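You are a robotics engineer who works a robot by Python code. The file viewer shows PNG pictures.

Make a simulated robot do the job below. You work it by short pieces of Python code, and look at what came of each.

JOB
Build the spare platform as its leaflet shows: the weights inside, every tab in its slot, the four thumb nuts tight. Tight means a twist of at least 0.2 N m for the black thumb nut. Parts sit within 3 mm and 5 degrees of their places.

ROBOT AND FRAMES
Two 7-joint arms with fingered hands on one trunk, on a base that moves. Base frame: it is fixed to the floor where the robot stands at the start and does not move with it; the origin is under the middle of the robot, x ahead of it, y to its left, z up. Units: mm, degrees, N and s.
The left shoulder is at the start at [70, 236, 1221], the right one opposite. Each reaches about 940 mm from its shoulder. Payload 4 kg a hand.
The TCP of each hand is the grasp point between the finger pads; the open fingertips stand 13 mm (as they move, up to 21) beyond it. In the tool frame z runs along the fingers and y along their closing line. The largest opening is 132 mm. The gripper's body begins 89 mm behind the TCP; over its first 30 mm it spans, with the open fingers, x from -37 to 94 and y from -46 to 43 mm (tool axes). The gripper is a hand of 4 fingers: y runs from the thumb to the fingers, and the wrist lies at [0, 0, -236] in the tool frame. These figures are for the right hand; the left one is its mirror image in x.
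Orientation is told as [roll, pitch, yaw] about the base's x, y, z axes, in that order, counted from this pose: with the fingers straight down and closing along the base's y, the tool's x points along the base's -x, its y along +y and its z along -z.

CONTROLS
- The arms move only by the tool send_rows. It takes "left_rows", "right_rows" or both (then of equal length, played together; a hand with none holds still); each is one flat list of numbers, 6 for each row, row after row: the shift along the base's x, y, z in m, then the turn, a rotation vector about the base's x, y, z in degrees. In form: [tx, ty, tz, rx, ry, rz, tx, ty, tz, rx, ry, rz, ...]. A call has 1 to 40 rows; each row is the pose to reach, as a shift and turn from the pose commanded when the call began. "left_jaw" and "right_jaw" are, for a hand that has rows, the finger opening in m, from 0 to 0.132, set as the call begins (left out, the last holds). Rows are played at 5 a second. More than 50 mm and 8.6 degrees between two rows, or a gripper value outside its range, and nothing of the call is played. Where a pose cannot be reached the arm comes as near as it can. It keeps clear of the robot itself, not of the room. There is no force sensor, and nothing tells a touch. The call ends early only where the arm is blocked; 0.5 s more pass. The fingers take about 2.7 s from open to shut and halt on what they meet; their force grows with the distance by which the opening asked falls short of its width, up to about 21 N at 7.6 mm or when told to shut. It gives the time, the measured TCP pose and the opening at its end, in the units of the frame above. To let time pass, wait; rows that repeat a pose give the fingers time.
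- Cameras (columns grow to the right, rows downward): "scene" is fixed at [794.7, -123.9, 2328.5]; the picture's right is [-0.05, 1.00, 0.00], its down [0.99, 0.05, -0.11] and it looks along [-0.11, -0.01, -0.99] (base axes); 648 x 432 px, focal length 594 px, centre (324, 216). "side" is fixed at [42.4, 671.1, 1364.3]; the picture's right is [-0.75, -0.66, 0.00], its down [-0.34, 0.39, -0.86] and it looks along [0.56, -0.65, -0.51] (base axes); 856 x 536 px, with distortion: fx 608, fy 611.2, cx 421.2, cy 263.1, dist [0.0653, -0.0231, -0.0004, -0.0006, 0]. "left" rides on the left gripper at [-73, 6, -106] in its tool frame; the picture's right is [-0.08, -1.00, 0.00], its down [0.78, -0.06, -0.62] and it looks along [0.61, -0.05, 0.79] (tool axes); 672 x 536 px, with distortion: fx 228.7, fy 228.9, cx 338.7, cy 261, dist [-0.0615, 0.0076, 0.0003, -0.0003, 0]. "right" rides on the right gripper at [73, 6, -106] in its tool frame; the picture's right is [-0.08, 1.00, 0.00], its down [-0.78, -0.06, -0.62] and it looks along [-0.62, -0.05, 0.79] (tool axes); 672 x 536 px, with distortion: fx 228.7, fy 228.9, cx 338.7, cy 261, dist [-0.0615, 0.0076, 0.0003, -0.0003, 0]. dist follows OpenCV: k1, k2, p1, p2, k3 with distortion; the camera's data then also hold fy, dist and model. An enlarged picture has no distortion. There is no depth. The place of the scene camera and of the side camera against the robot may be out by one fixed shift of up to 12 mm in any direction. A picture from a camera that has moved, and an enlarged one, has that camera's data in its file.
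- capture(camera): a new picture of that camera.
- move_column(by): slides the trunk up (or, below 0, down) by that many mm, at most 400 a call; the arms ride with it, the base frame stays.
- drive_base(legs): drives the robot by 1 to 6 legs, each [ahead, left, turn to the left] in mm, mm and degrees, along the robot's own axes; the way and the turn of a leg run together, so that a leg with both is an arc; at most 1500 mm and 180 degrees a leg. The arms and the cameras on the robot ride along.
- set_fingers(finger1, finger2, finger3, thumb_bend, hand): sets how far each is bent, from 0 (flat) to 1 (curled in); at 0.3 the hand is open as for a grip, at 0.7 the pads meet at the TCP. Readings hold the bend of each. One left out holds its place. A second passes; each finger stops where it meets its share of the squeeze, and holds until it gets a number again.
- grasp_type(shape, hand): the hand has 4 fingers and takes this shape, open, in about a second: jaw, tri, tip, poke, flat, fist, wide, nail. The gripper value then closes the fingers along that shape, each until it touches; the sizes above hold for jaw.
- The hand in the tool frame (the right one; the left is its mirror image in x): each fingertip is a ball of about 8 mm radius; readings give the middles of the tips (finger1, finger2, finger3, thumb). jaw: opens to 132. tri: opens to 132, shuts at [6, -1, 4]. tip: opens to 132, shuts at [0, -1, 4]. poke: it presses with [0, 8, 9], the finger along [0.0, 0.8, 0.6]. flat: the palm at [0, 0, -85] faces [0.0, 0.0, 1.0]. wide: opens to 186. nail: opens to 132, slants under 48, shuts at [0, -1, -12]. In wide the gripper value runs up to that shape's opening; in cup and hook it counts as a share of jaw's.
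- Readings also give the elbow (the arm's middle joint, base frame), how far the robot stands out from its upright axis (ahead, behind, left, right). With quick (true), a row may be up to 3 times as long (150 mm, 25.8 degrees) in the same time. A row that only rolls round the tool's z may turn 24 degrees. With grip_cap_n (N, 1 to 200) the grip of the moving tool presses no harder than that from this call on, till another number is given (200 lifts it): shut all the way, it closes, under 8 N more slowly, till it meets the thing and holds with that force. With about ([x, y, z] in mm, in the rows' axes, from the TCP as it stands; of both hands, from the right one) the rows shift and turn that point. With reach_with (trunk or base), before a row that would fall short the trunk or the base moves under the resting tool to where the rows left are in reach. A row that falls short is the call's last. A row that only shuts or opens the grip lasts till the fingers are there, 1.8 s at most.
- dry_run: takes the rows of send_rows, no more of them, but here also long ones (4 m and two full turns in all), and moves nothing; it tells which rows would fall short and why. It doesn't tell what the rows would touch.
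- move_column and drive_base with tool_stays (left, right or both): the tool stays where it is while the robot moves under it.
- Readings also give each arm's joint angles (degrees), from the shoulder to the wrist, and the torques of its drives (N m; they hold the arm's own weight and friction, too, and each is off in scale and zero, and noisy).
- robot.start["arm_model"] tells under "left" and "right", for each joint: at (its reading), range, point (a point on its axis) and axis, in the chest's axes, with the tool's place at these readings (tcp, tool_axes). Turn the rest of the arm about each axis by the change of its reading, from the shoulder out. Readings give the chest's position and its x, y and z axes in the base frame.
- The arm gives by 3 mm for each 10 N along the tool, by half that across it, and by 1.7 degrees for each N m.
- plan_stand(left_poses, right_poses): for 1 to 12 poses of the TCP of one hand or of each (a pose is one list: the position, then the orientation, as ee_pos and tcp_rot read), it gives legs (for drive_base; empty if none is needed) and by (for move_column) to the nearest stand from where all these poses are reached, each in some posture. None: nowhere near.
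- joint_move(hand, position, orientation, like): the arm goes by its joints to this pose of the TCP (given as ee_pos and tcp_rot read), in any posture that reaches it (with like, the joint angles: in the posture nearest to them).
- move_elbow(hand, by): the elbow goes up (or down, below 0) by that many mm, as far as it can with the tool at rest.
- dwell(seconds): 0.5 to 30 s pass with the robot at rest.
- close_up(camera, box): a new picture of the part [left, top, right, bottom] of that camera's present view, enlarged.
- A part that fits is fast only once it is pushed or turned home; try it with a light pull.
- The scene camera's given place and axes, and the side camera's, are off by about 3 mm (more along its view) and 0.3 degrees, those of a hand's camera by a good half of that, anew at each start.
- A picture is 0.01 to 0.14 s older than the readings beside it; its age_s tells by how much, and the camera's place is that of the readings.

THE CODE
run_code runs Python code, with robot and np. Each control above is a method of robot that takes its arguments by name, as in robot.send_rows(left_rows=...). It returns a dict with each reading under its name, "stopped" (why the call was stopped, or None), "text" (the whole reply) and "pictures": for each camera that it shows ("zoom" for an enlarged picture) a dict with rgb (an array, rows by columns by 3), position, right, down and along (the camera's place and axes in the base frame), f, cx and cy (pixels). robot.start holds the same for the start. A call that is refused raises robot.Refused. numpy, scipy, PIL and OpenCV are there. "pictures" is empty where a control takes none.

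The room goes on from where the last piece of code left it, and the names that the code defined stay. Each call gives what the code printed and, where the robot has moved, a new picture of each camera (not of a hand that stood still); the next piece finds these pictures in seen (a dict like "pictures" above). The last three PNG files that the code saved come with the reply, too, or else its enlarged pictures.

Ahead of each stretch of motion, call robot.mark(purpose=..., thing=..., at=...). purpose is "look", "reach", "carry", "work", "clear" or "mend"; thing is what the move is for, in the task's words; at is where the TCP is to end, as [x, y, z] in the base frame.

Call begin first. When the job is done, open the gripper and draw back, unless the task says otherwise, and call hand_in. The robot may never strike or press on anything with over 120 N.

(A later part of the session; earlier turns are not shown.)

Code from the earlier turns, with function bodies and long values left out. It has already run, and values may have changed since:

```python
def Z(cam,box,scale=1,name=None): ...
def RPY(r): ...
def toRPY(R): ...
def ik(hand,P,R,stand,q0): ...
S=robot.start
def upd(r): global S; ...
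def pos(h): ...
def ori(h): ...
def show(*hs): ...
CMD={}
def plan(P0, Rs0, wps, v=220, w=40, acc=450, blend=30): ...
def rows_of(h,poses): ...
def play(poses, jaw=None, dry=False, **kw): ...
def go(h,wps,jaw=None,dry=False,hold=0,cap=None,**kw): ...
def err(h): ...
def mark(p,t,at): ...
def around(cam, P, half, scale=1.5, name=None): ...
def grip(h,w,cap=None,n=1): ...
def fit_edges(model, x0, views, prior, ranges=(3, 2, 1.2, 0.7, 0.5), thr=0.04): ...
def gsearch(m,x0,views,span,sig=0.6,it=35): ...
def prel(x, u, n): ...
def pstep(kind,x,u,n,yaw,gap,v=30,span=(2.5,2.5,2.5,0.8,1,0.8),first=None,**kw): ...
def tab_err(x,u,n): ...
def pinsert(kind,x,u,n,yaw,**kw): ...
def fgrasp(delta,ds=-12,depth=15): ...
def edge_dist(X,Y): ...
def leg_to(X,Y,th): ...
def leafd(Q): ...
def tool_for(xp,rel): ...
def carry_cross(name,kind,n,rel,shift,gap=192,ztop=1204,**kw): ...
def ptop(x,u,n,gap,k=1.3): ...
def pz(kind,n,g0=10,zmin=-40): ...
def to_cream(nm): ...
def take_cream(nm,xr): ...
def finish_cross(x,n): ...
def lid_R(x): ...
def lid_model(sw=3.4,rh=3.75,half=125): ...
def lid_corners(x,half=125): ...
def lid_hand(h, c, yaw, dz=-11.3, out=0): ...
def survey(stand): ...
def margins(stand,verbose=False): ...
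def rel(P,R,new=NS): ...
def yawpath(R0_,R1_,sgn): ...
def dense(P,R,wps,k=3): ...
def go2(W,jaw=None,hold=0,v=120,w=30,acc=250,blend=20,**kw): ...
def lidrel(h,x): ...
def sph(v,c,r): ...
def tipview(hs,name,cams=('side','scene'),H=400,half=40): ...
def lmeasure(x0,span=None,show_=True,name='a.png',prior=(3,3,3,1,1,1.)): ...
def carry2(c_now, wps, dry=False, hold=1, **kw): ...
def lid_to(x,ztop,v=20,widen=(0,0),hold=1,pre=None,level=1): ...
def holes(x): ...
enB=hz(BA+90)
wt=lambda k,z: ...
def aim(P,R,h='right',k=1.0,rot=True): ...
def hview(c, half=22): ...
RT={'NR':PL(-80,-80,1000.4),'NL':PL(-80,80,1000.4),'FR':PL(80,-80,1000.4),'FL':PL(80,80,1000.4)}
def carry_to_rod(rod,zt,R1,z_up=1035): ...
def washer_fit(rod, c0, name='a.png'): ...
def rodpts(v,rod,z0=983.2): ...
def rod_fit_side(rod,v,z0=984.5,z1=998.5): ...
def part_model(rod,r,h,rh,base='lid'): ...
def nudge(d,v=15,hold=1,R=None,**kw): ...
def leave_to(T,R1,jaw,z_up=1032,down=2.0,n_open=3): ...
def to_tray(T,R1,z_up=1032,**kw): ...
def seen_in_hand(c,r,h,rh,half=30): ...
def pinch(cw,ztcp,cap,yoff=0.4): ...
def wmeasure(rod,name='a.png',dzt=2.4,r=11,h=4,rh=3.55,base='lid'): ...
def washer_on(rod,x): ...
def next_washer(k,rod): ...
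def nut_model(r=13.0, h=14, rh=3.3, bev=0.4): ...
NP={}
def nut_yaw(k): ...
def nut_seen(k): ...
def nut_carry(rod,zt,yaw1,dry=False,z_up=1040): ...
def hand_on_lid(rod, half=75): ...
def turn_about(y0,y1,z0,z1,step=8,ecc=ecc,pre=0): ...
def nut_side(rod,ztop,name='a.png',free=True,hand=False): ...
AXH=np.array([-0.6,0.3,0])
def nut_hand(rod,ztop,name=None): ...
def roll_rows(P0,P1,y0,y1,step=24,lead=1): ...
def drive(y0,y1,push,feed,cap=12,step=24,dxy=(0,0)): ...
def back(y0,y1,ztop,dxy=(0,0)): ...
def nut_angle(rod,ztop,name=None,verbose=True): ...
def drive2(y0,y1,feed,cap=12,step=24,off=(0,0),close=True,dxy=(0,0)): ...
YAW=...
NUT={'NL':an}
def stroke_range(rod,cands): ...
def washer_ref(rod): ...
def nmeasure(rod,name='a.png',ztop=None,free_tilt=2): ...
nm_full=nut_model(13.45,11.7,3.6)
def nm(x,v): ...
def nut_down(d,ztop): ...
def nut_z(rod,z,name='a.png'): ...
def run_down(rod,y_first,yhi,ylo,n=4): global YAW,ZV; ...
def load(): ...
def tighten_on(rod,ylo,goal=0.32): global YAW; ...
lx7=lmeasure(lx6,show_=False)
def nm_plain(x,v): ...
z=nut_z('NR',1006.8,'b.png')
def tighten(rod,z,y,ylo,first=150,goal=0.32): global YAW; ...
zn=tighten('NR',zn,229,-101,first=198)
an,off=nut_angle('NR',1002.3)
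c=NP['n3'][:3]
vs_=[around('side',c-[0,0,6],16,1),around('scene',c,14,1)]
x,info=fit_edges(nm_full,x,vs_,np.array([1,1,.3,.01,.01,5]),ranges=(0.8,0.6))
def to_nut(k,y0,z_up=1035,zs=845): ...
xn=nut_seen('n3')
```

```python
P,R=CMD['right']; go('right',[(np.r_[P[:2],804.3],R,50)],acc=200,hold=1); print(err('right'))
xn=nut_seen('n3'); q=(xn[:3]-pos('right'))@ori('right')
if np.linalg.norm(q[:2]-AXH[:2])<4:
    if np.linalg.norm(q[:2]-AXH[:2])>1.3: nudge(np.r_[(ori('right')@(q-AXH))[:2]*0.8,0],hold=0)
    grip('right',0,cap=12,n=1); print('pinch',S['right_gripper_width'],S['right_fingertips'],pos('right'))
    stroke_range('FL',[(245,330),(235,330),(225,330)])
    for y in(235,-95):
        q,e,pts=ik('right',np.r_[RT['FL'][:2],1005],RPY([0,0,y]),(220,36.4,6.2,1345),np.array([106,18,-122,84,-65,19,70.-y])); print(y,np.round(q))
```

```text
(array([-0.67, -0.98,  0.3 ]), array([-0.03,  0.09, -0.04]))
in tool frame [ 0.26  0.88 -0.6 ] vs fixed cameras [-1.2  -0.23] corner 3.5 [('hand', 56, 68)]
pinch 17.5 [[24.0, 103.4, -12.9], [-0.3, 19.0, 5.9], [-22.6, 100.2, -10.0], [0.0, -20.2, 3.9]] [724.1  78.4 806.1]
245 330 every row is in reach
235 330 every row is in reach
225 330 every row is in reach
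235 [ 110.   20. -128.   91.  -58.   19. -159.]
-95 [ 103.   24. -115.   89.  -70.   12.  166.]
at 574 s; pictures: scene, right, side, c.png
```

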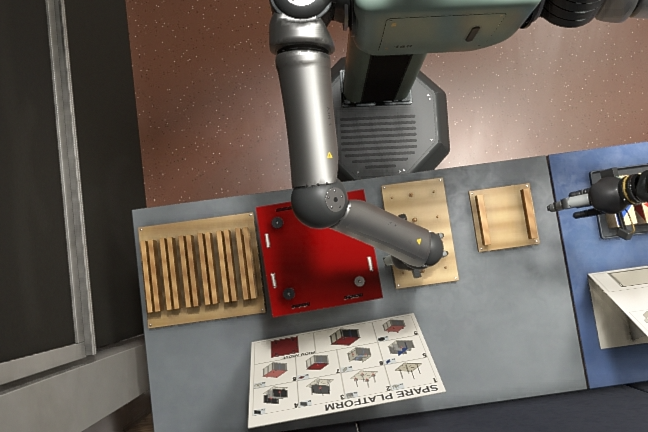

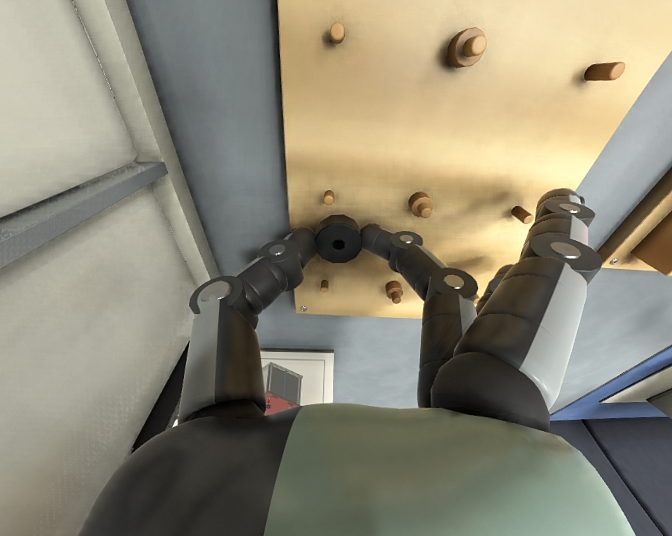

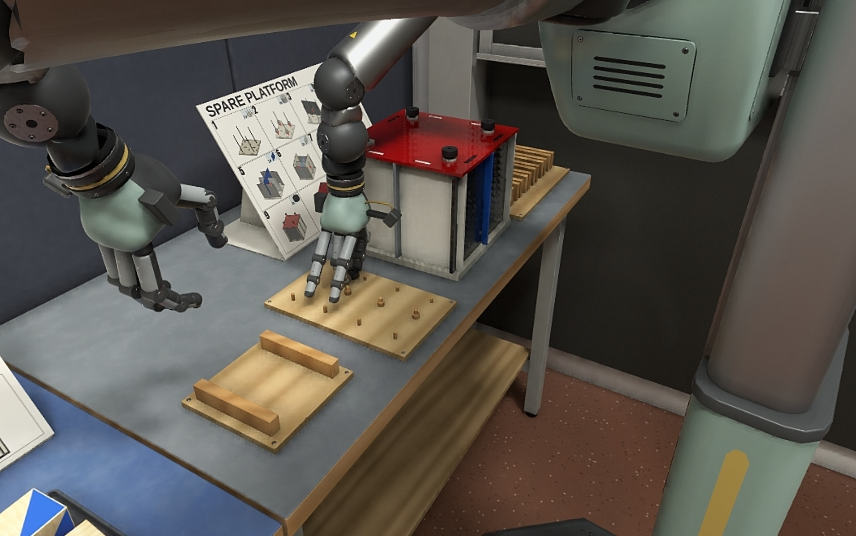

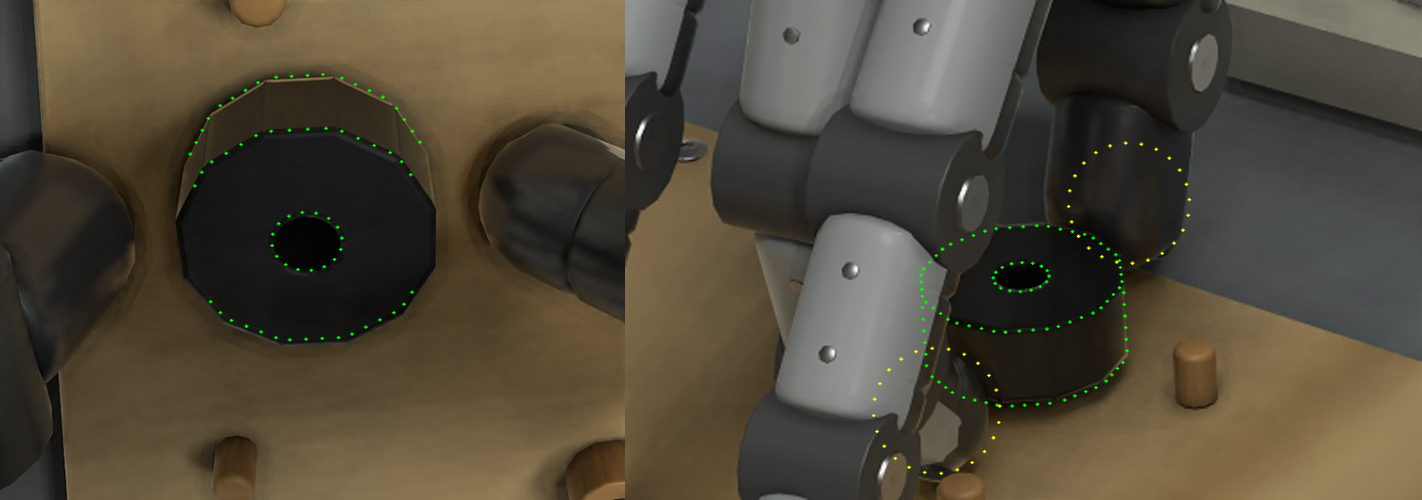

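```python
mark('carry','black thumb nut',np.r_[RT['FL'][:2],1006])
def nut_carry(rod,zt,yaw1,z_up=1040):
    P,R=CMD['right']; y0=toRPY(R)[2]; T=np.r_[RT[rod][:2],zt]; A=np.r_[(P+enB*22)[:2],z_up]
    Y=lambda f: RPY([0,0,y0+(yaw1-y0)*f])
    wp=[(P+[0,0,14],R,25),(P+enB*22+[0,0,100],Y(0.05)),(A,Y(0.22)),((A+np.r_[T[:2],z_up])/2,Y(0.56)),(np.r_[T[:2],z_up],Y(0.9)),(T,Y(1),60)]
    p=plan(P,R,wp,v=170,w=40,acc=280,blend=30); return play({'right':[(P+[0,0,0.05],R)]+p+[p[-1]]})
nut_carry('FL',1018,197); show('right'); print(err('right'))
xn=nmeasure('FL')
e=xn[:2]-RT['FL'][:2]-[0.35,0.1]; d=-e-np.array([0.0,0.4]); print(d)
if np.linalg.norm(d)<4 and 1.5<xn[2]-1015.4<6:
    nudge(np.r_[d,1.0-(xn[2]-15-1000.4)],v=5,hold=2); print(err('right'))
    xn=nmeasure('FL','b.png')
```

```text
t 580.9 stopped None base [220.1, 36.4, 6.2] chest [222.7, 38.6, 1345.3]
  right [796.3, -40.7, 1017.9] [-0.3, 0.0, -163.1] w 19.5 q [112.2, 21.2, -127.1, 93.5, -59.9, 18.9, -120.2] elb [639.4, -258.5, 1452.4] 
    tips [[23.2, 78.2, 3.5], [0.5, 18.1, 4.8], [-23.1, 77.6, 2.9], [0.1, -18.7, 2.7]] [0.26, 0.64, 0.26, 0.64]
(array([ 0.81,  0.66, -0.1 ]), array([ 0.29,  0.09, -0.1 ]))
FL nut foot - rod [0.39 0.23] top - rod [0.38 0.02] top z 1019.76 gap 4.36 tilt [-0.1 -0.8] cam shift [ 0.5  -0.26] in hand [-0.2   0.87 -1.86] vs cmd [0.38 0.02 1.76] [('hand', 59, 68), ('side', 59, 96)]
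[-0.03 -0.32]
(array([ 0.43,  0.18, -0.24]), array([ 0.29,  0.09, -0.2 ]))
FL nut foot - rod [1.07 0.59] top - rod [0.93 0.26] top z 1016.73 gap 1.33 tilt [-0.6 -1.3] cam shift [-0.17 -1.37] in hand [ 0.05  1.02 -2.33] vs cmd [0.95 0.58 2.08] [('hand', 65, 68), ('side', 55, 96)]
at 582 s; pictures: scene, right, side, a.png, b.png
```

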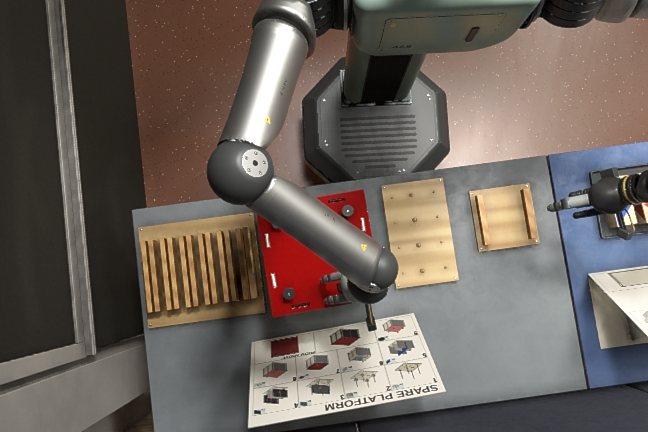

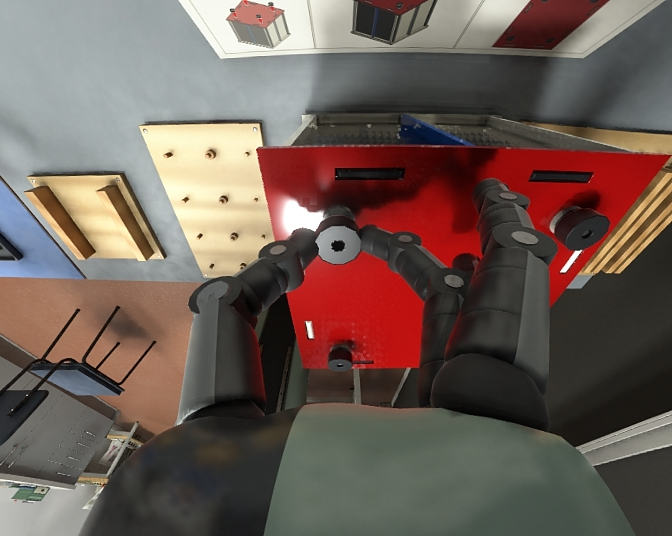

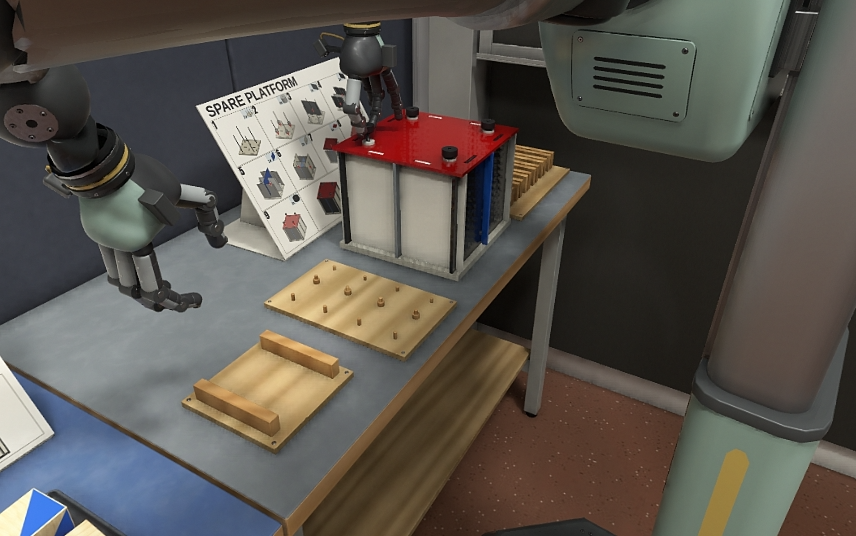

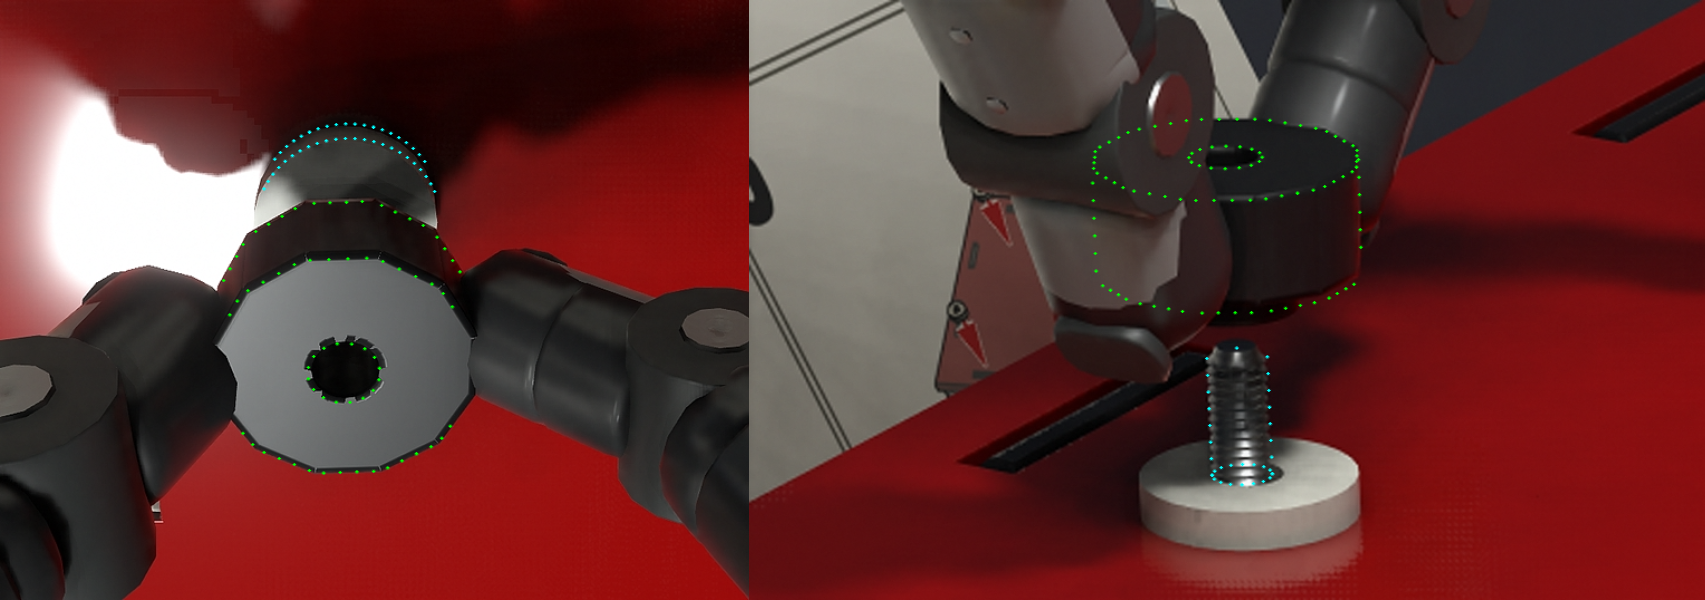

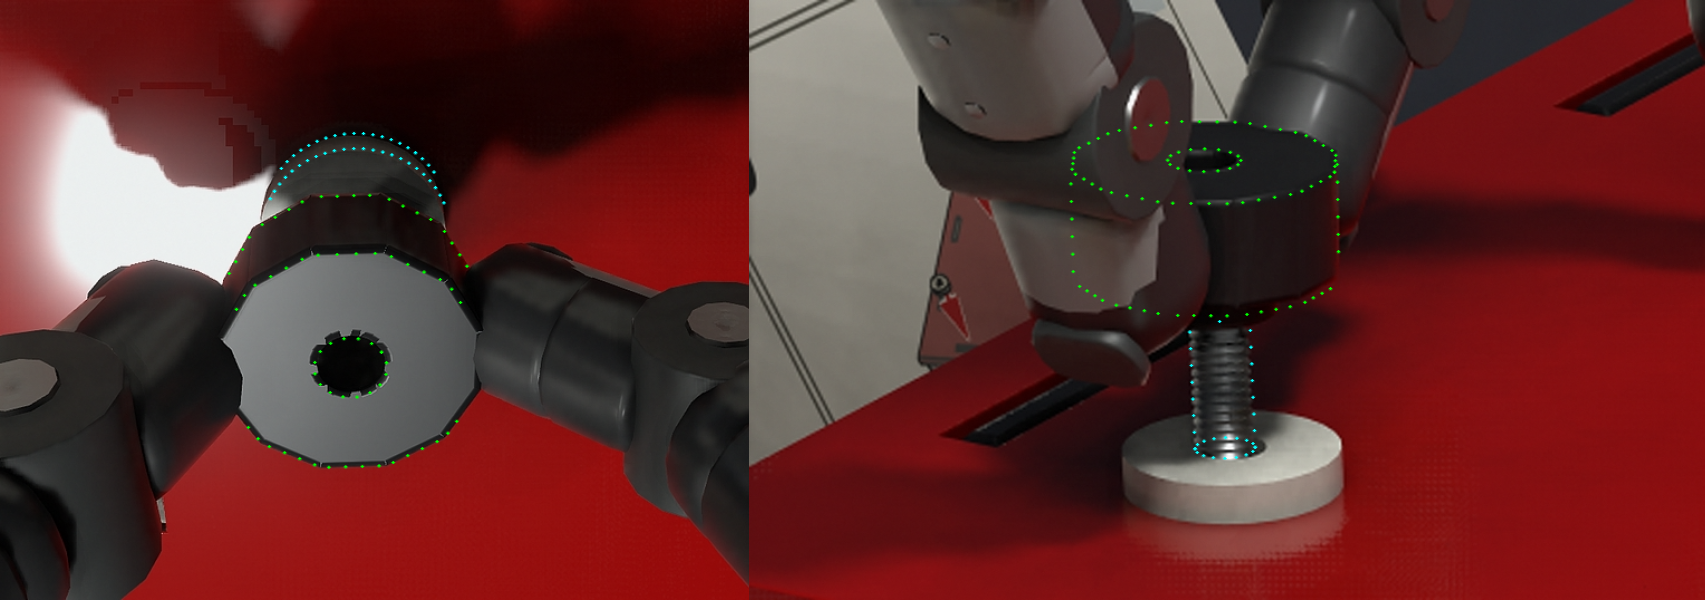

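```python
nut_down([-0.6,-0.3],xn[2])
ZV=[]; z=nut_z('FL',1006.8,'b.png'); an,off=nut_angle('FL',z)
if z<1007.4 and np.linalg.norm(off)<2:
    mark('work','black thumb nut',np.r_[RT['FL'][:2],1001])
    zn=run_down('FL',197,238,-92); show('right')
```

```text
(array([-0.57, -0.12,  0.18]), array([ 0.19,  0.06, -0.2 ])) [32.05, -0.79, 7.23, -4.99, 0.21, -0.47, -0.01]
FL nut top z 1006.17 [('side', 51, 96)]
   corner 25.75 to the closing line 8.9 (15 = on flats) cost 185 in hand [-0.6  -0.22 -1.47] rod - axis [-0.15  0.5 ] tq7 -0.01
(array([1.53, 0.68, 0.08]), array([ 0.1, -0. , -0.2])) [29.54, 0.18, 6.67, -3.59, -0.74, -0.5, 0.0]
FL nut top z 1005.53 [('side', 57, 96)]
   corner 7.5 to the closing line 9.7 (15 = on flats) cost 126 in hand [ 0.77 -0.15 -2.42] rod - axis [-0.4   1.38] tq7 0.0
   corner 5.5 to the closing line 7.3 (15 = on flats) cost 227 in hand [-0.02  1.45 -0.43] rod - axis [ 1.28 -0.11] tq7 -0.06
drive to -92 t 597.5 w 22.7 yaw err -0.3 err [0.5 0.2 0.7] tq [33.11, -0.55, 8.32, -4.9, 0.3, -0.74, 0.01] tips [-0.5, 18.0, 4.2] [0.3, -19.7, 2.7]
FL nut top z 1004.53 [('side', 53, 96)]
   corner 14.25 to the closing line 16.5 (15 = on flats) cost 152 in hand [-0.39 -0.18 -0.52] rod - axis [-0.47  0.23] tq7 0.01
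   corner 14.0 to the closing line 15.6 (15 = on flats) cost 165 in hand [-0.27  0.02 -0.13] rod - axis [-0.07  0.43] tq7 -0.05
drive to -92 t 606.1 w 21.2 yaw err -0.3 err [-0.  -0.2  0.8] tq [31.95, -0.76, 8.37, -2.47, 0.15, -0.35, -0.06] tips [0.2, 19.2, 5.1] [-0.5, -19.9, 3.5]
FL nut top z 1003.99 [('side', 68, 96)]
   corner 22.5 to the closing line 24.8 (15 = on flats) cost 105 in hand [-0.31 -0.4  -0.89] rod - axis [-0.68  0.32] tq7 -0.06
   corner 21.5 to the closing line 23.1 (15 = on flats) cost 128 in hand [-0.59  0.45 -0.69] rod - axis [ 0.13 -0.07] tq7 -0.06
drive to -92 t 615.0 w 21.8 yaw err -0.4 err [ 0.1 -0.4  0.7] tq [31.4, -1.53, 8.53, -3.27, 0.79, -0.34, -0.03] tips [-1.0, 17.7, 5.3] [0.1, -20.2, 3.2]
FL nut top z 1003.09 [('side', 66, 96)]
   corner 17.75 to the closing line 20.2 (15 = on flats) cost 109 in hand [-0.59  0.05 -0.59] rod - axis [-0.25  0.02] tq7 -0.03
t 615.0 stopped None base [220.1, 36.4, 6.2] chest [223.0, 39.3, 1347.2]
  right [795.0, -41.5, 1002.5] [0.0, 0.0, -92.4] w 21.8 q [101.0, 24.9, -112.9, 90.0, -71.7, 9.9, 163.2] elb [649.3, -275.7, 1397.1] 
    tips [[23.0, 76.9, 4.0], [-1.0, 17.7, 5.3], [-22.9, 86.9, 0.0], [0.1, -20.2, 3.2]] [0.27, 0.64, 0.16, 0.63]
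at 615 s; pictures: scene, right, side, b.png, a.png
```

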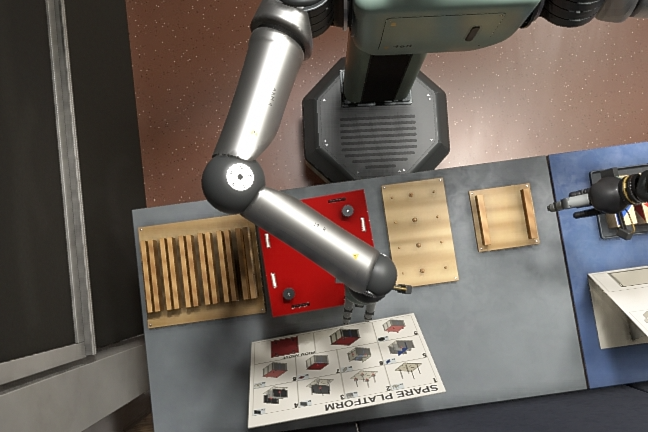

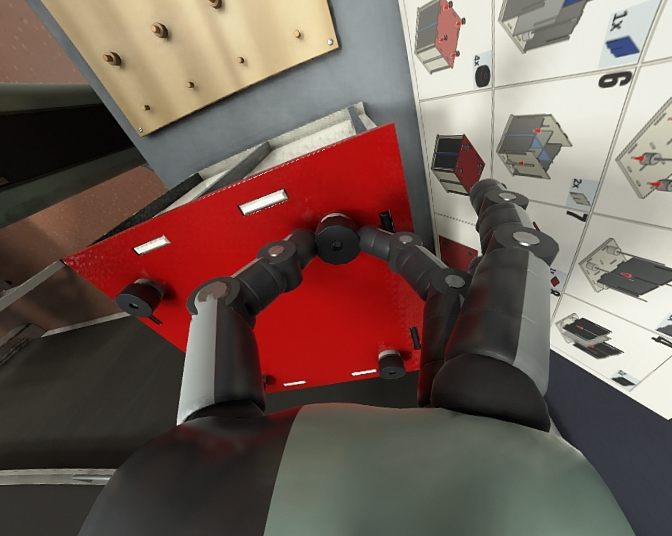

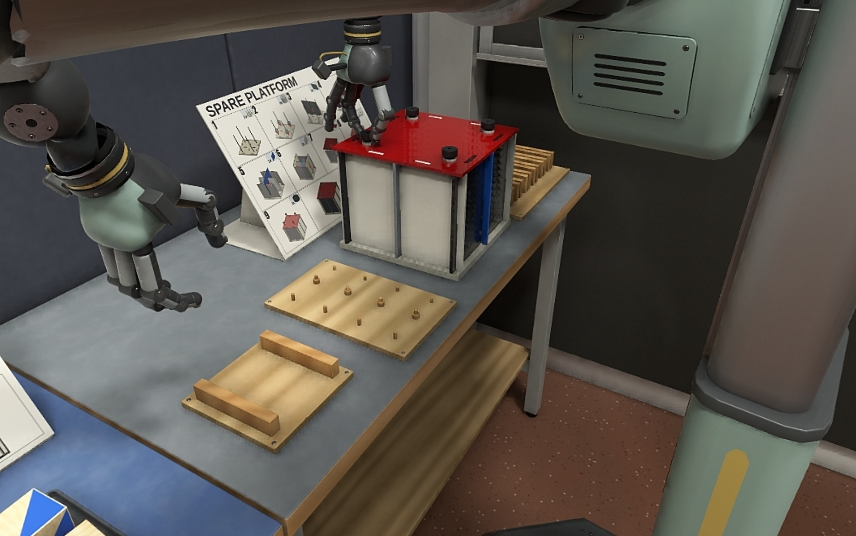

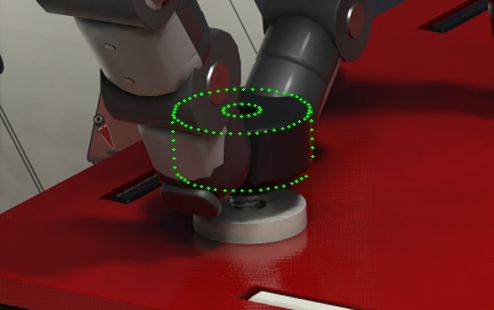

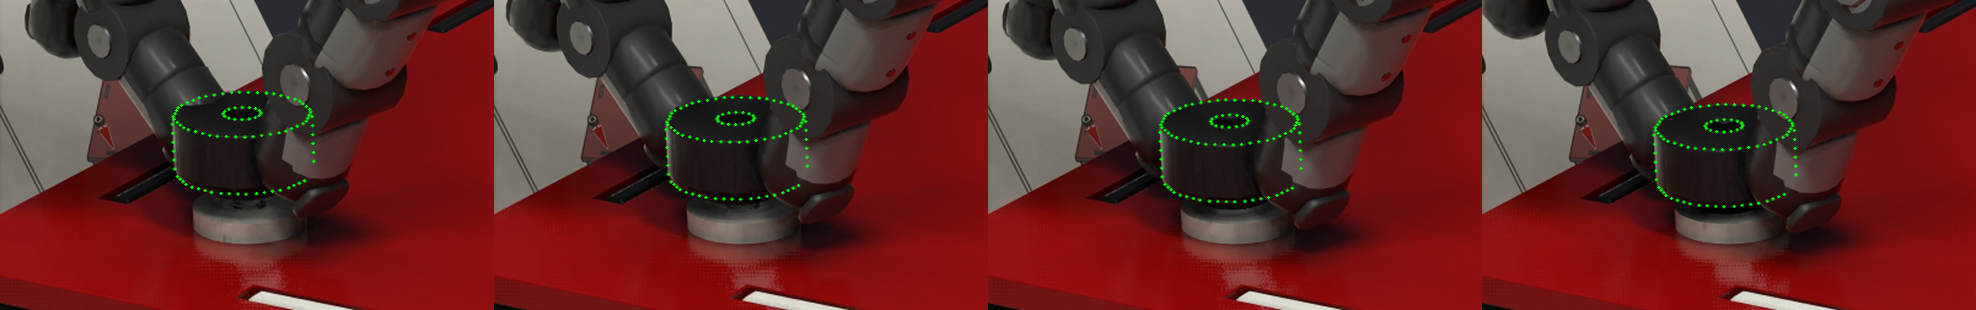

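```python
zn=tighten('FL',zn,238,-92,first=216); show('right')
```

```text
corner 17.75 to the closing line 19.8 (15 = on flats) cost 139 in hand [ 0.08  0.38 -1.79] rod - axis [0.44 0.53] tq7 -0.09
free yaw err -0.1
drive to 22 t 623.7 w 21.2 yaw err -0.1 err [ 0.3  0.  -0.9] tq [32.88, -0.19, 8.12, -3.71, -0.53, -0.57, 0.05] tips [-0.8, 16.7, 5.4] [-0.2, -18.5, 2.7]
   corner 14.5 to the closing line 22.6 (15 = on flats) cost 181 in hand [ 0.16  0.58 -2.4 ] rod - axis [-0.8  -0.02] tq7 0.05
   torque 0.1 give 0.0
drive to -23 t 625.2 w 21.2 yaw err 0.3 err [ 0.3 -0.1 -0.7] tq [32.01, 0.07, 8.1, -2.54, -0.25, -0.13, 0.11] tips [-0.8, 16.7, 5.4] [-0.2, -18.5, 2.7]
   corner 4.0 to the closing line 26.7 (15 = on flats) cost 153 in hand [ 0.2   0.43 -2.01] rod - axis [-0.68  0.43] tq7 0.11
   torque 0.16 give 0.24
drive to -53 t 626.6 w 21.2 yaw err 0.7 err [ 0.4 -0.3 -0.7] tq [33.45, -0.49, 8.66, -3.04, -0.1, -0.06, 0.21] tips [-0.8, 16.7, 5.4] [-0.2, -18.5, 2.7]
   corner 8.5 to the closing line 0.8 (15 = on flats) cost 70 in hand [-0.17  0.35 -2.1 ] rod - axis [-0.2   0.36] tq7 0.21
   torque 0.26 give 0.47
FL nut top z 1002.4 [('side', 78, 96)]
t 626.6 stopped None base [220.1, 36.4, 6.2] chest [222.9, 39.1, 1347.0]
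  right [795.5, -41.1, 1000.1] [-0.3, 0.4, -52.3] w 21.2 q [101.2, 24.8, -113.4, 89.7, -71.3, 10.6, 122.9] elb [649.3, -274.0, 1400.3] 
    tips [[23.4, 77.7, 4.4], [-0.8, 16.7, 5.4], [-22.6, 83.7, 2.3], [-0.2, -18.5, 2.7]] [0.26, 0.65, 0.18, 0.63]
at 627 s; pictures: scene, right, side, c.png, a.png
```

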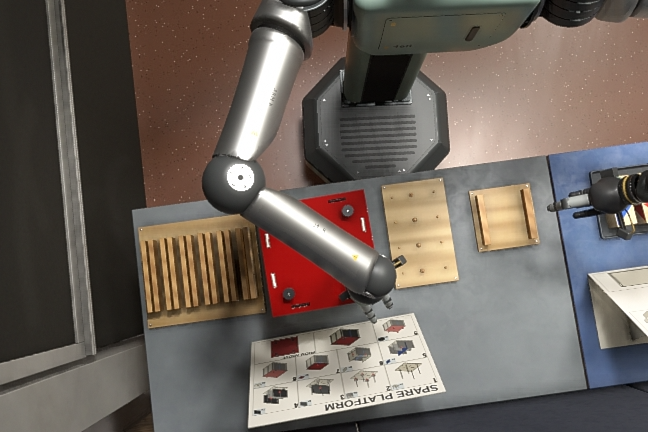

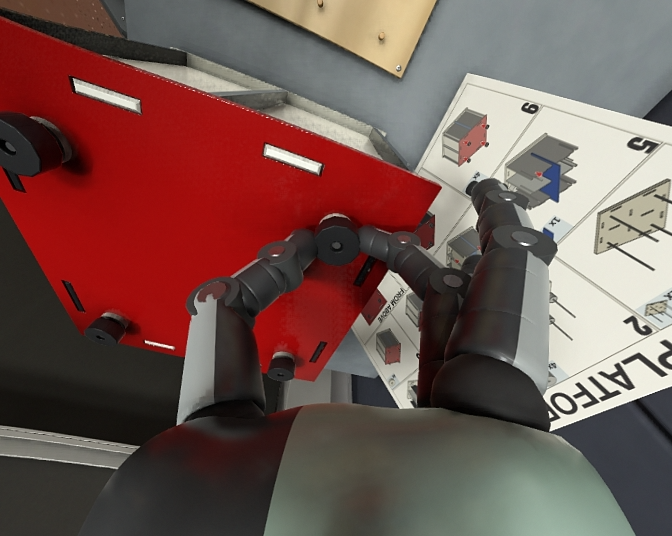

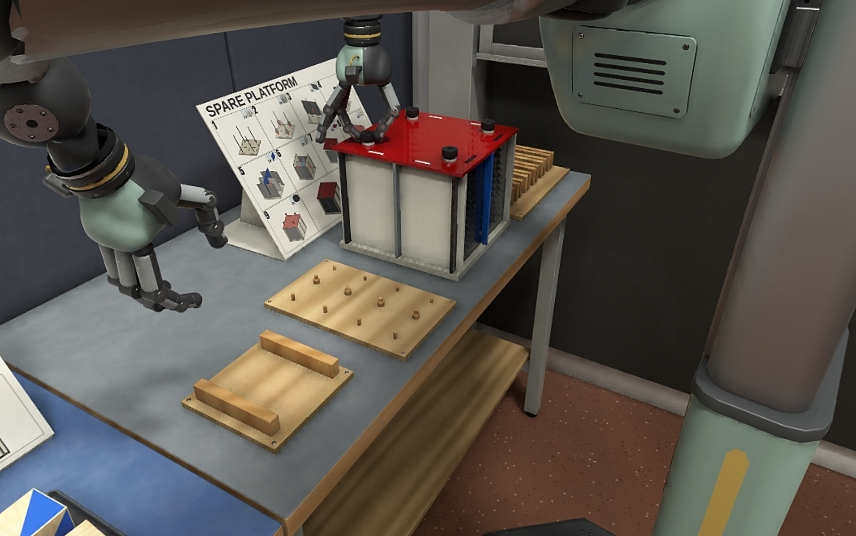

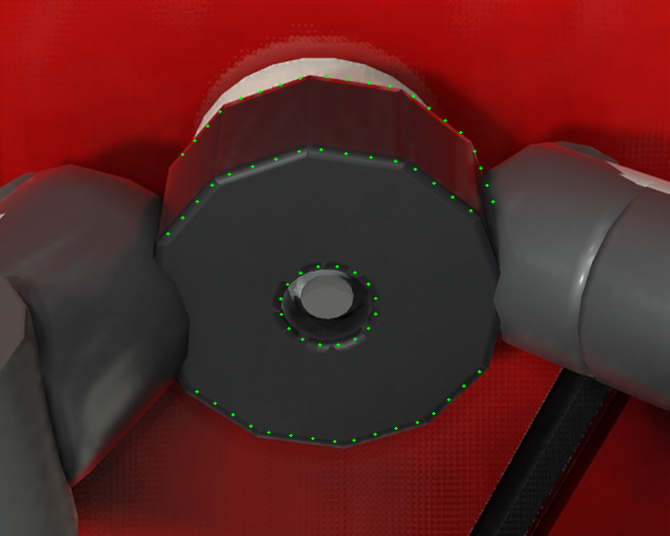

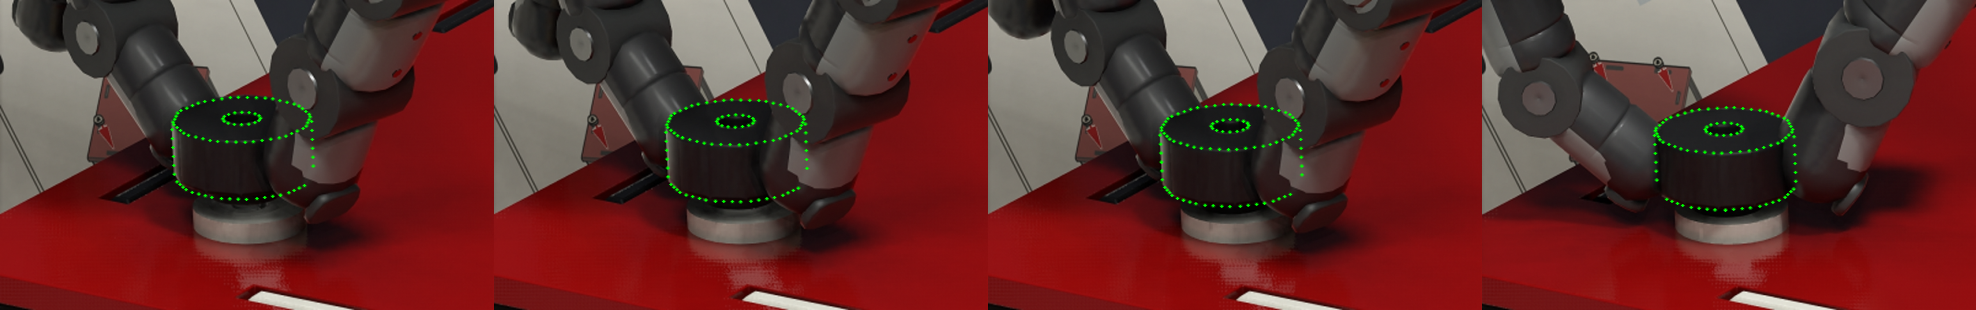

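```python
drive2(YAW,YAW-12,0.02,step=6,close=False,cap=200); YAW-=12; print(load()); nut_angle('FL',1002.3)
upd(robot.dwell(seconds=0.5)); print(load())
mark('clear','black thumb nut',np.r_[RT['FL'][:2],1032])
grip('right',38,n=1); an,off=nut_angle('FL',1002.3); NUT['FL']=an; print(load())
mark('reach','black thumb nut',np.r_[RT['NL'][:2],1001])
P,R=CMD['right']; T=np.r_[RT['NL'][:2]+[-0.4,0.5],1000.6]; YAW=-38.75; R1=RPY([0,0,YAW])
go('right',[(np.r_[P[:2],1034],R,80),(np.r_[T[:2],1034],R1),(T,R1,45)],v=130,w=35,acc=240,blend=12,hold=2); show('right')
an,off=nut_angle('NL',1002.3,'a.png'); print(NUT)
```

```text
drive to -65 t 627.5 w 21.1 yaw err 0.8 err [ 0.3 -0.2 -0.5] tq [32.89, -0.6, 8.84, -4.15, -0.1, -0.15, 0.38] tips [-0.8, 16.7, 5.4] [-0.2, -18.5, 2.7]
(0.43, 0.529411764705889)
   corner 29.25 to the closing line 3.5 (15 = on flats) cost 61 in hand [-0.01  0.14 -2.01] rod - axis [-0.39  0.46] tq7 0.38
(0.37, 0.470588235294111)
   corner 1.75 to the closing line 6.7 (15 = on flats) cost 78 in hand [-1.12 -0.53  0.5 ] rod - axis [-0.53 -0.82] tq7 -0.02
(0.030000000000000002, 0.11764705882352608)
t 633.0 stopped None base [220.1, 36.4, 6.2] chest [222.1, 39.3, 1344.0]
  right [639.8, -77.0, 1001.4] [-0.3, -0.2, -38.6] w 39.5 q [108.7, 35.4, -118.6, 127.2, -67.4, 1.8, 133.0] elb [617.8, -338.2, 1427.3] 
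    tips [[23.1, 102.6, -11.8], [-0.6, 26.7, 5.2], [-22.9, 100.1, -9.1], [-0.4, -29.1, 2.6]] [0.01, 0.59, 0.03, 0.58]
   corner 7.0 to the closing line 15.6 (15 = on flats) cost 76 in hand [-0.52  0.5  -0.9 ] rod - axis [0.06 0.21] tq7 -0.03
{'NL': np.float64(6.25), 'FR': np.float64(22.25), 'NR': np.float64(22.75), 'FL': np.float64(1.75)}
at 633 s; pictures: scene, right, side, a.png
```

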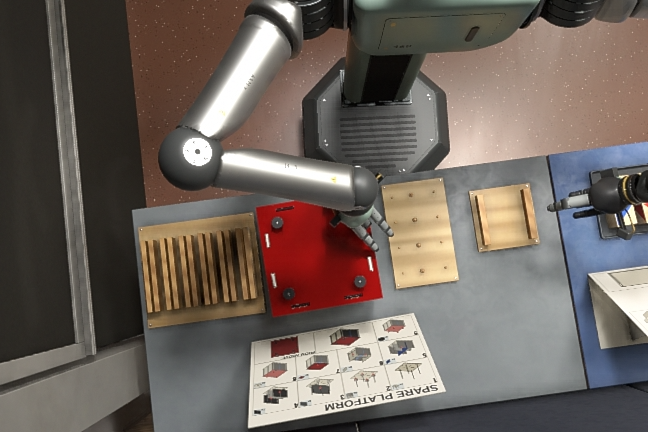

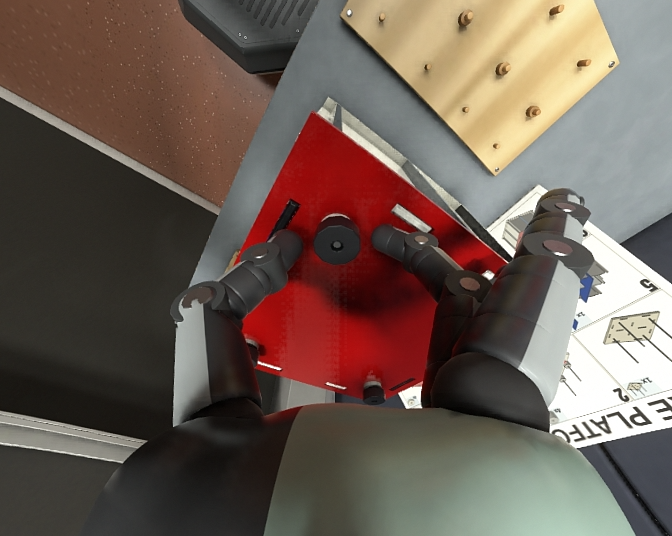

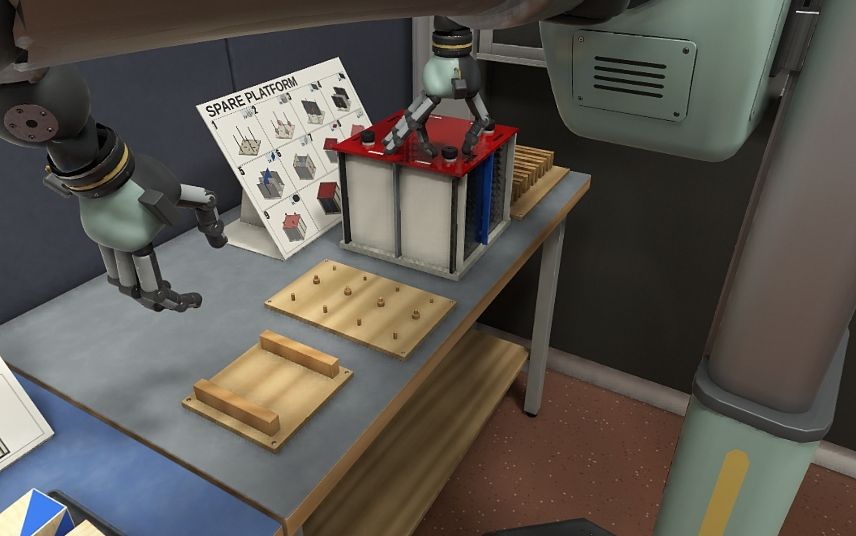

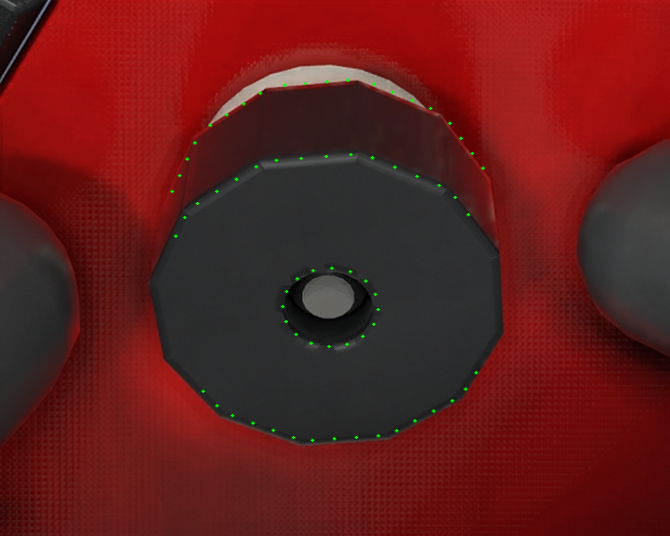

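```python
mark('work','black thumb nut',np.r_[RT['NL'][:2],1001])
P,R=CMD['right']
play({'right':[(P,R)]*2+[(P,RPY([0,0,YAW-4*k])) for k in(1,2,3,4)]},jaw={'right':0},grip_cap_n=200); YAW-=16
print(load(),S['right_gripper_width']); an,off=nut_angle('NL',1002.3,'a.png')
upd(robot.dwell(seconds=0.5)); print(load())
```

```text
(0.37, 0.3235294117646992) 21.2
   corner 27.75 to the closing line 22.0 (15 = on flats) cost 105 in hand [ 0.32 -0.08 -0.8 ] rod - axis [-0.84  0.53] tq7 0.32
(0.32, 0.4411764705882386)
at 636 s; pictures: scene, right, side, a.png
```

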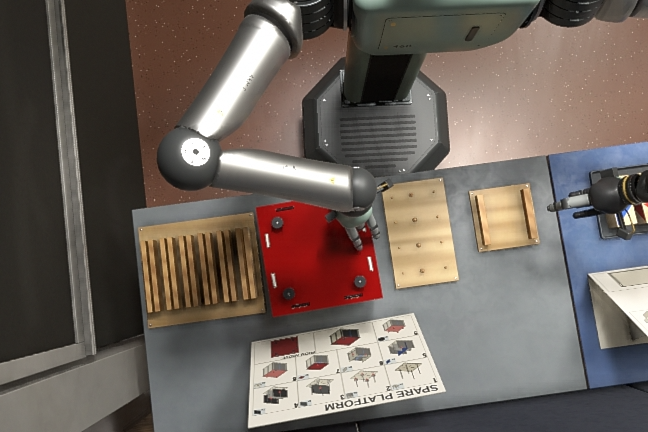

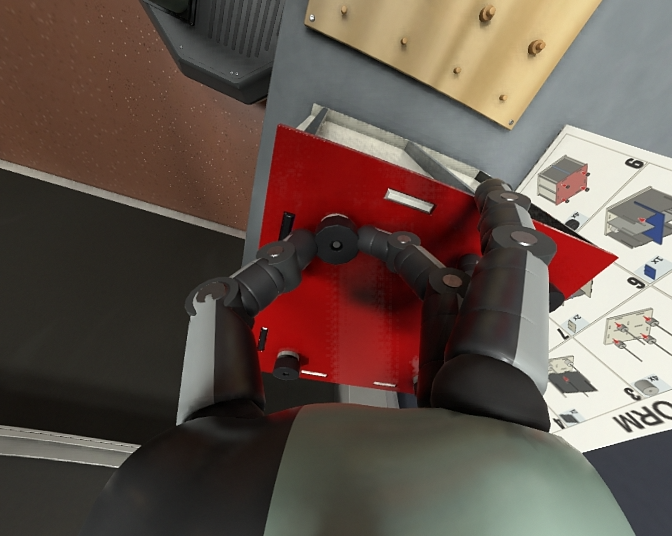

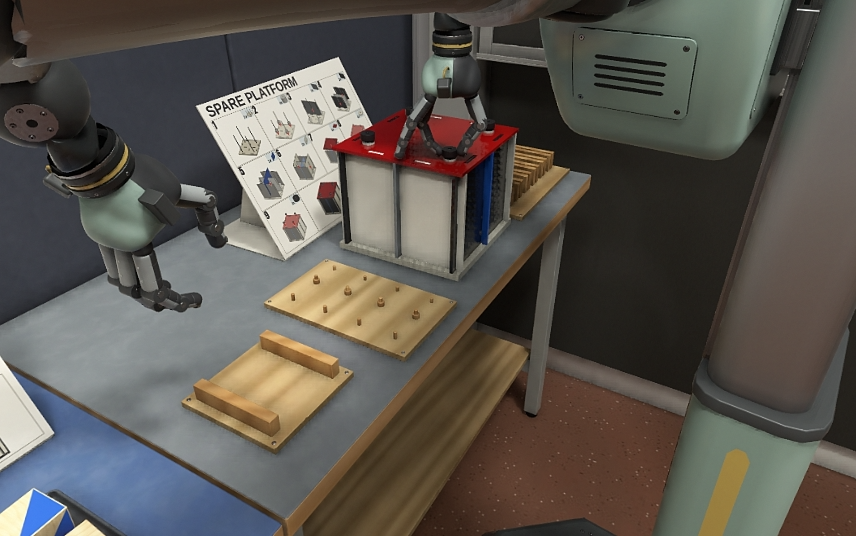

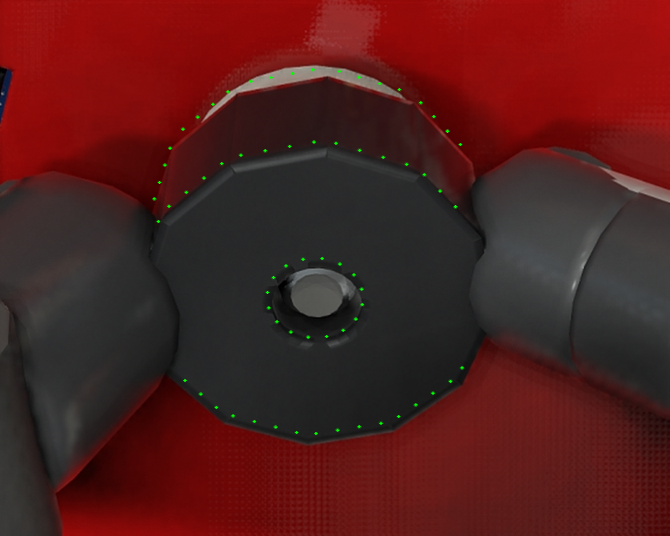

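```python
mark('clear','black thumb nut',[560,-270,1110])
grip('right',50,n=1); print(S['right_gripper_width'],load())
P,R=CMD['right']; wp=[(np.r_[P[:2],1065],R,80),(np.array([560,-270,1110.]),R)]
txt=robot.dry_run(right_rows=rows_of('right',plan(P,R,wp,v=150,w=35,acc=250,blend=25)))['text']; print(txt.split('\n')[0])
if txt.startswith('every row') and S['right_gripper_width']>40:
    go('right',wp,v=150,w=35,acc=250,blend=25); show('left','right')
lx9=lmeasure(lx7,show_=False); ZV=[]
for k in RT: nut_z(k,1002.4,'a.png')
Z('side',[320,90,540,290],1,'b.png'); Z('scene',[240,175,400,330],1,'c.png')
```

```text
49.5 (-0.06, 0.08823529411765375)
right hand would fall short: row 11, 12, 13, 14 (row 11: joint 4, 5 at its end (1 is at the shoulder); short by 19.0 mm and 0.0 degrees; the last pose is in reach with the trunk moved by -100.0 mm; with reach_with the robot looks for a place from which the rows are in reach)
lid [ 735.42 -136.61  982.99   12.84   -0.03    0.01] [('side', 238, 344), ('scene', 141, 344)]
NR nut top z 1002.81 [('side', 45, 96)]
NL nut top z 1002.45 [('side', 68, 96)]
FR nut top z 1001.78 [('side', 37, 96)]
FL nut top z 1002.58 [('side', 83, 96)]
at 638 s; pictures: scene, right, side, a.png, b.png, c.png
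```

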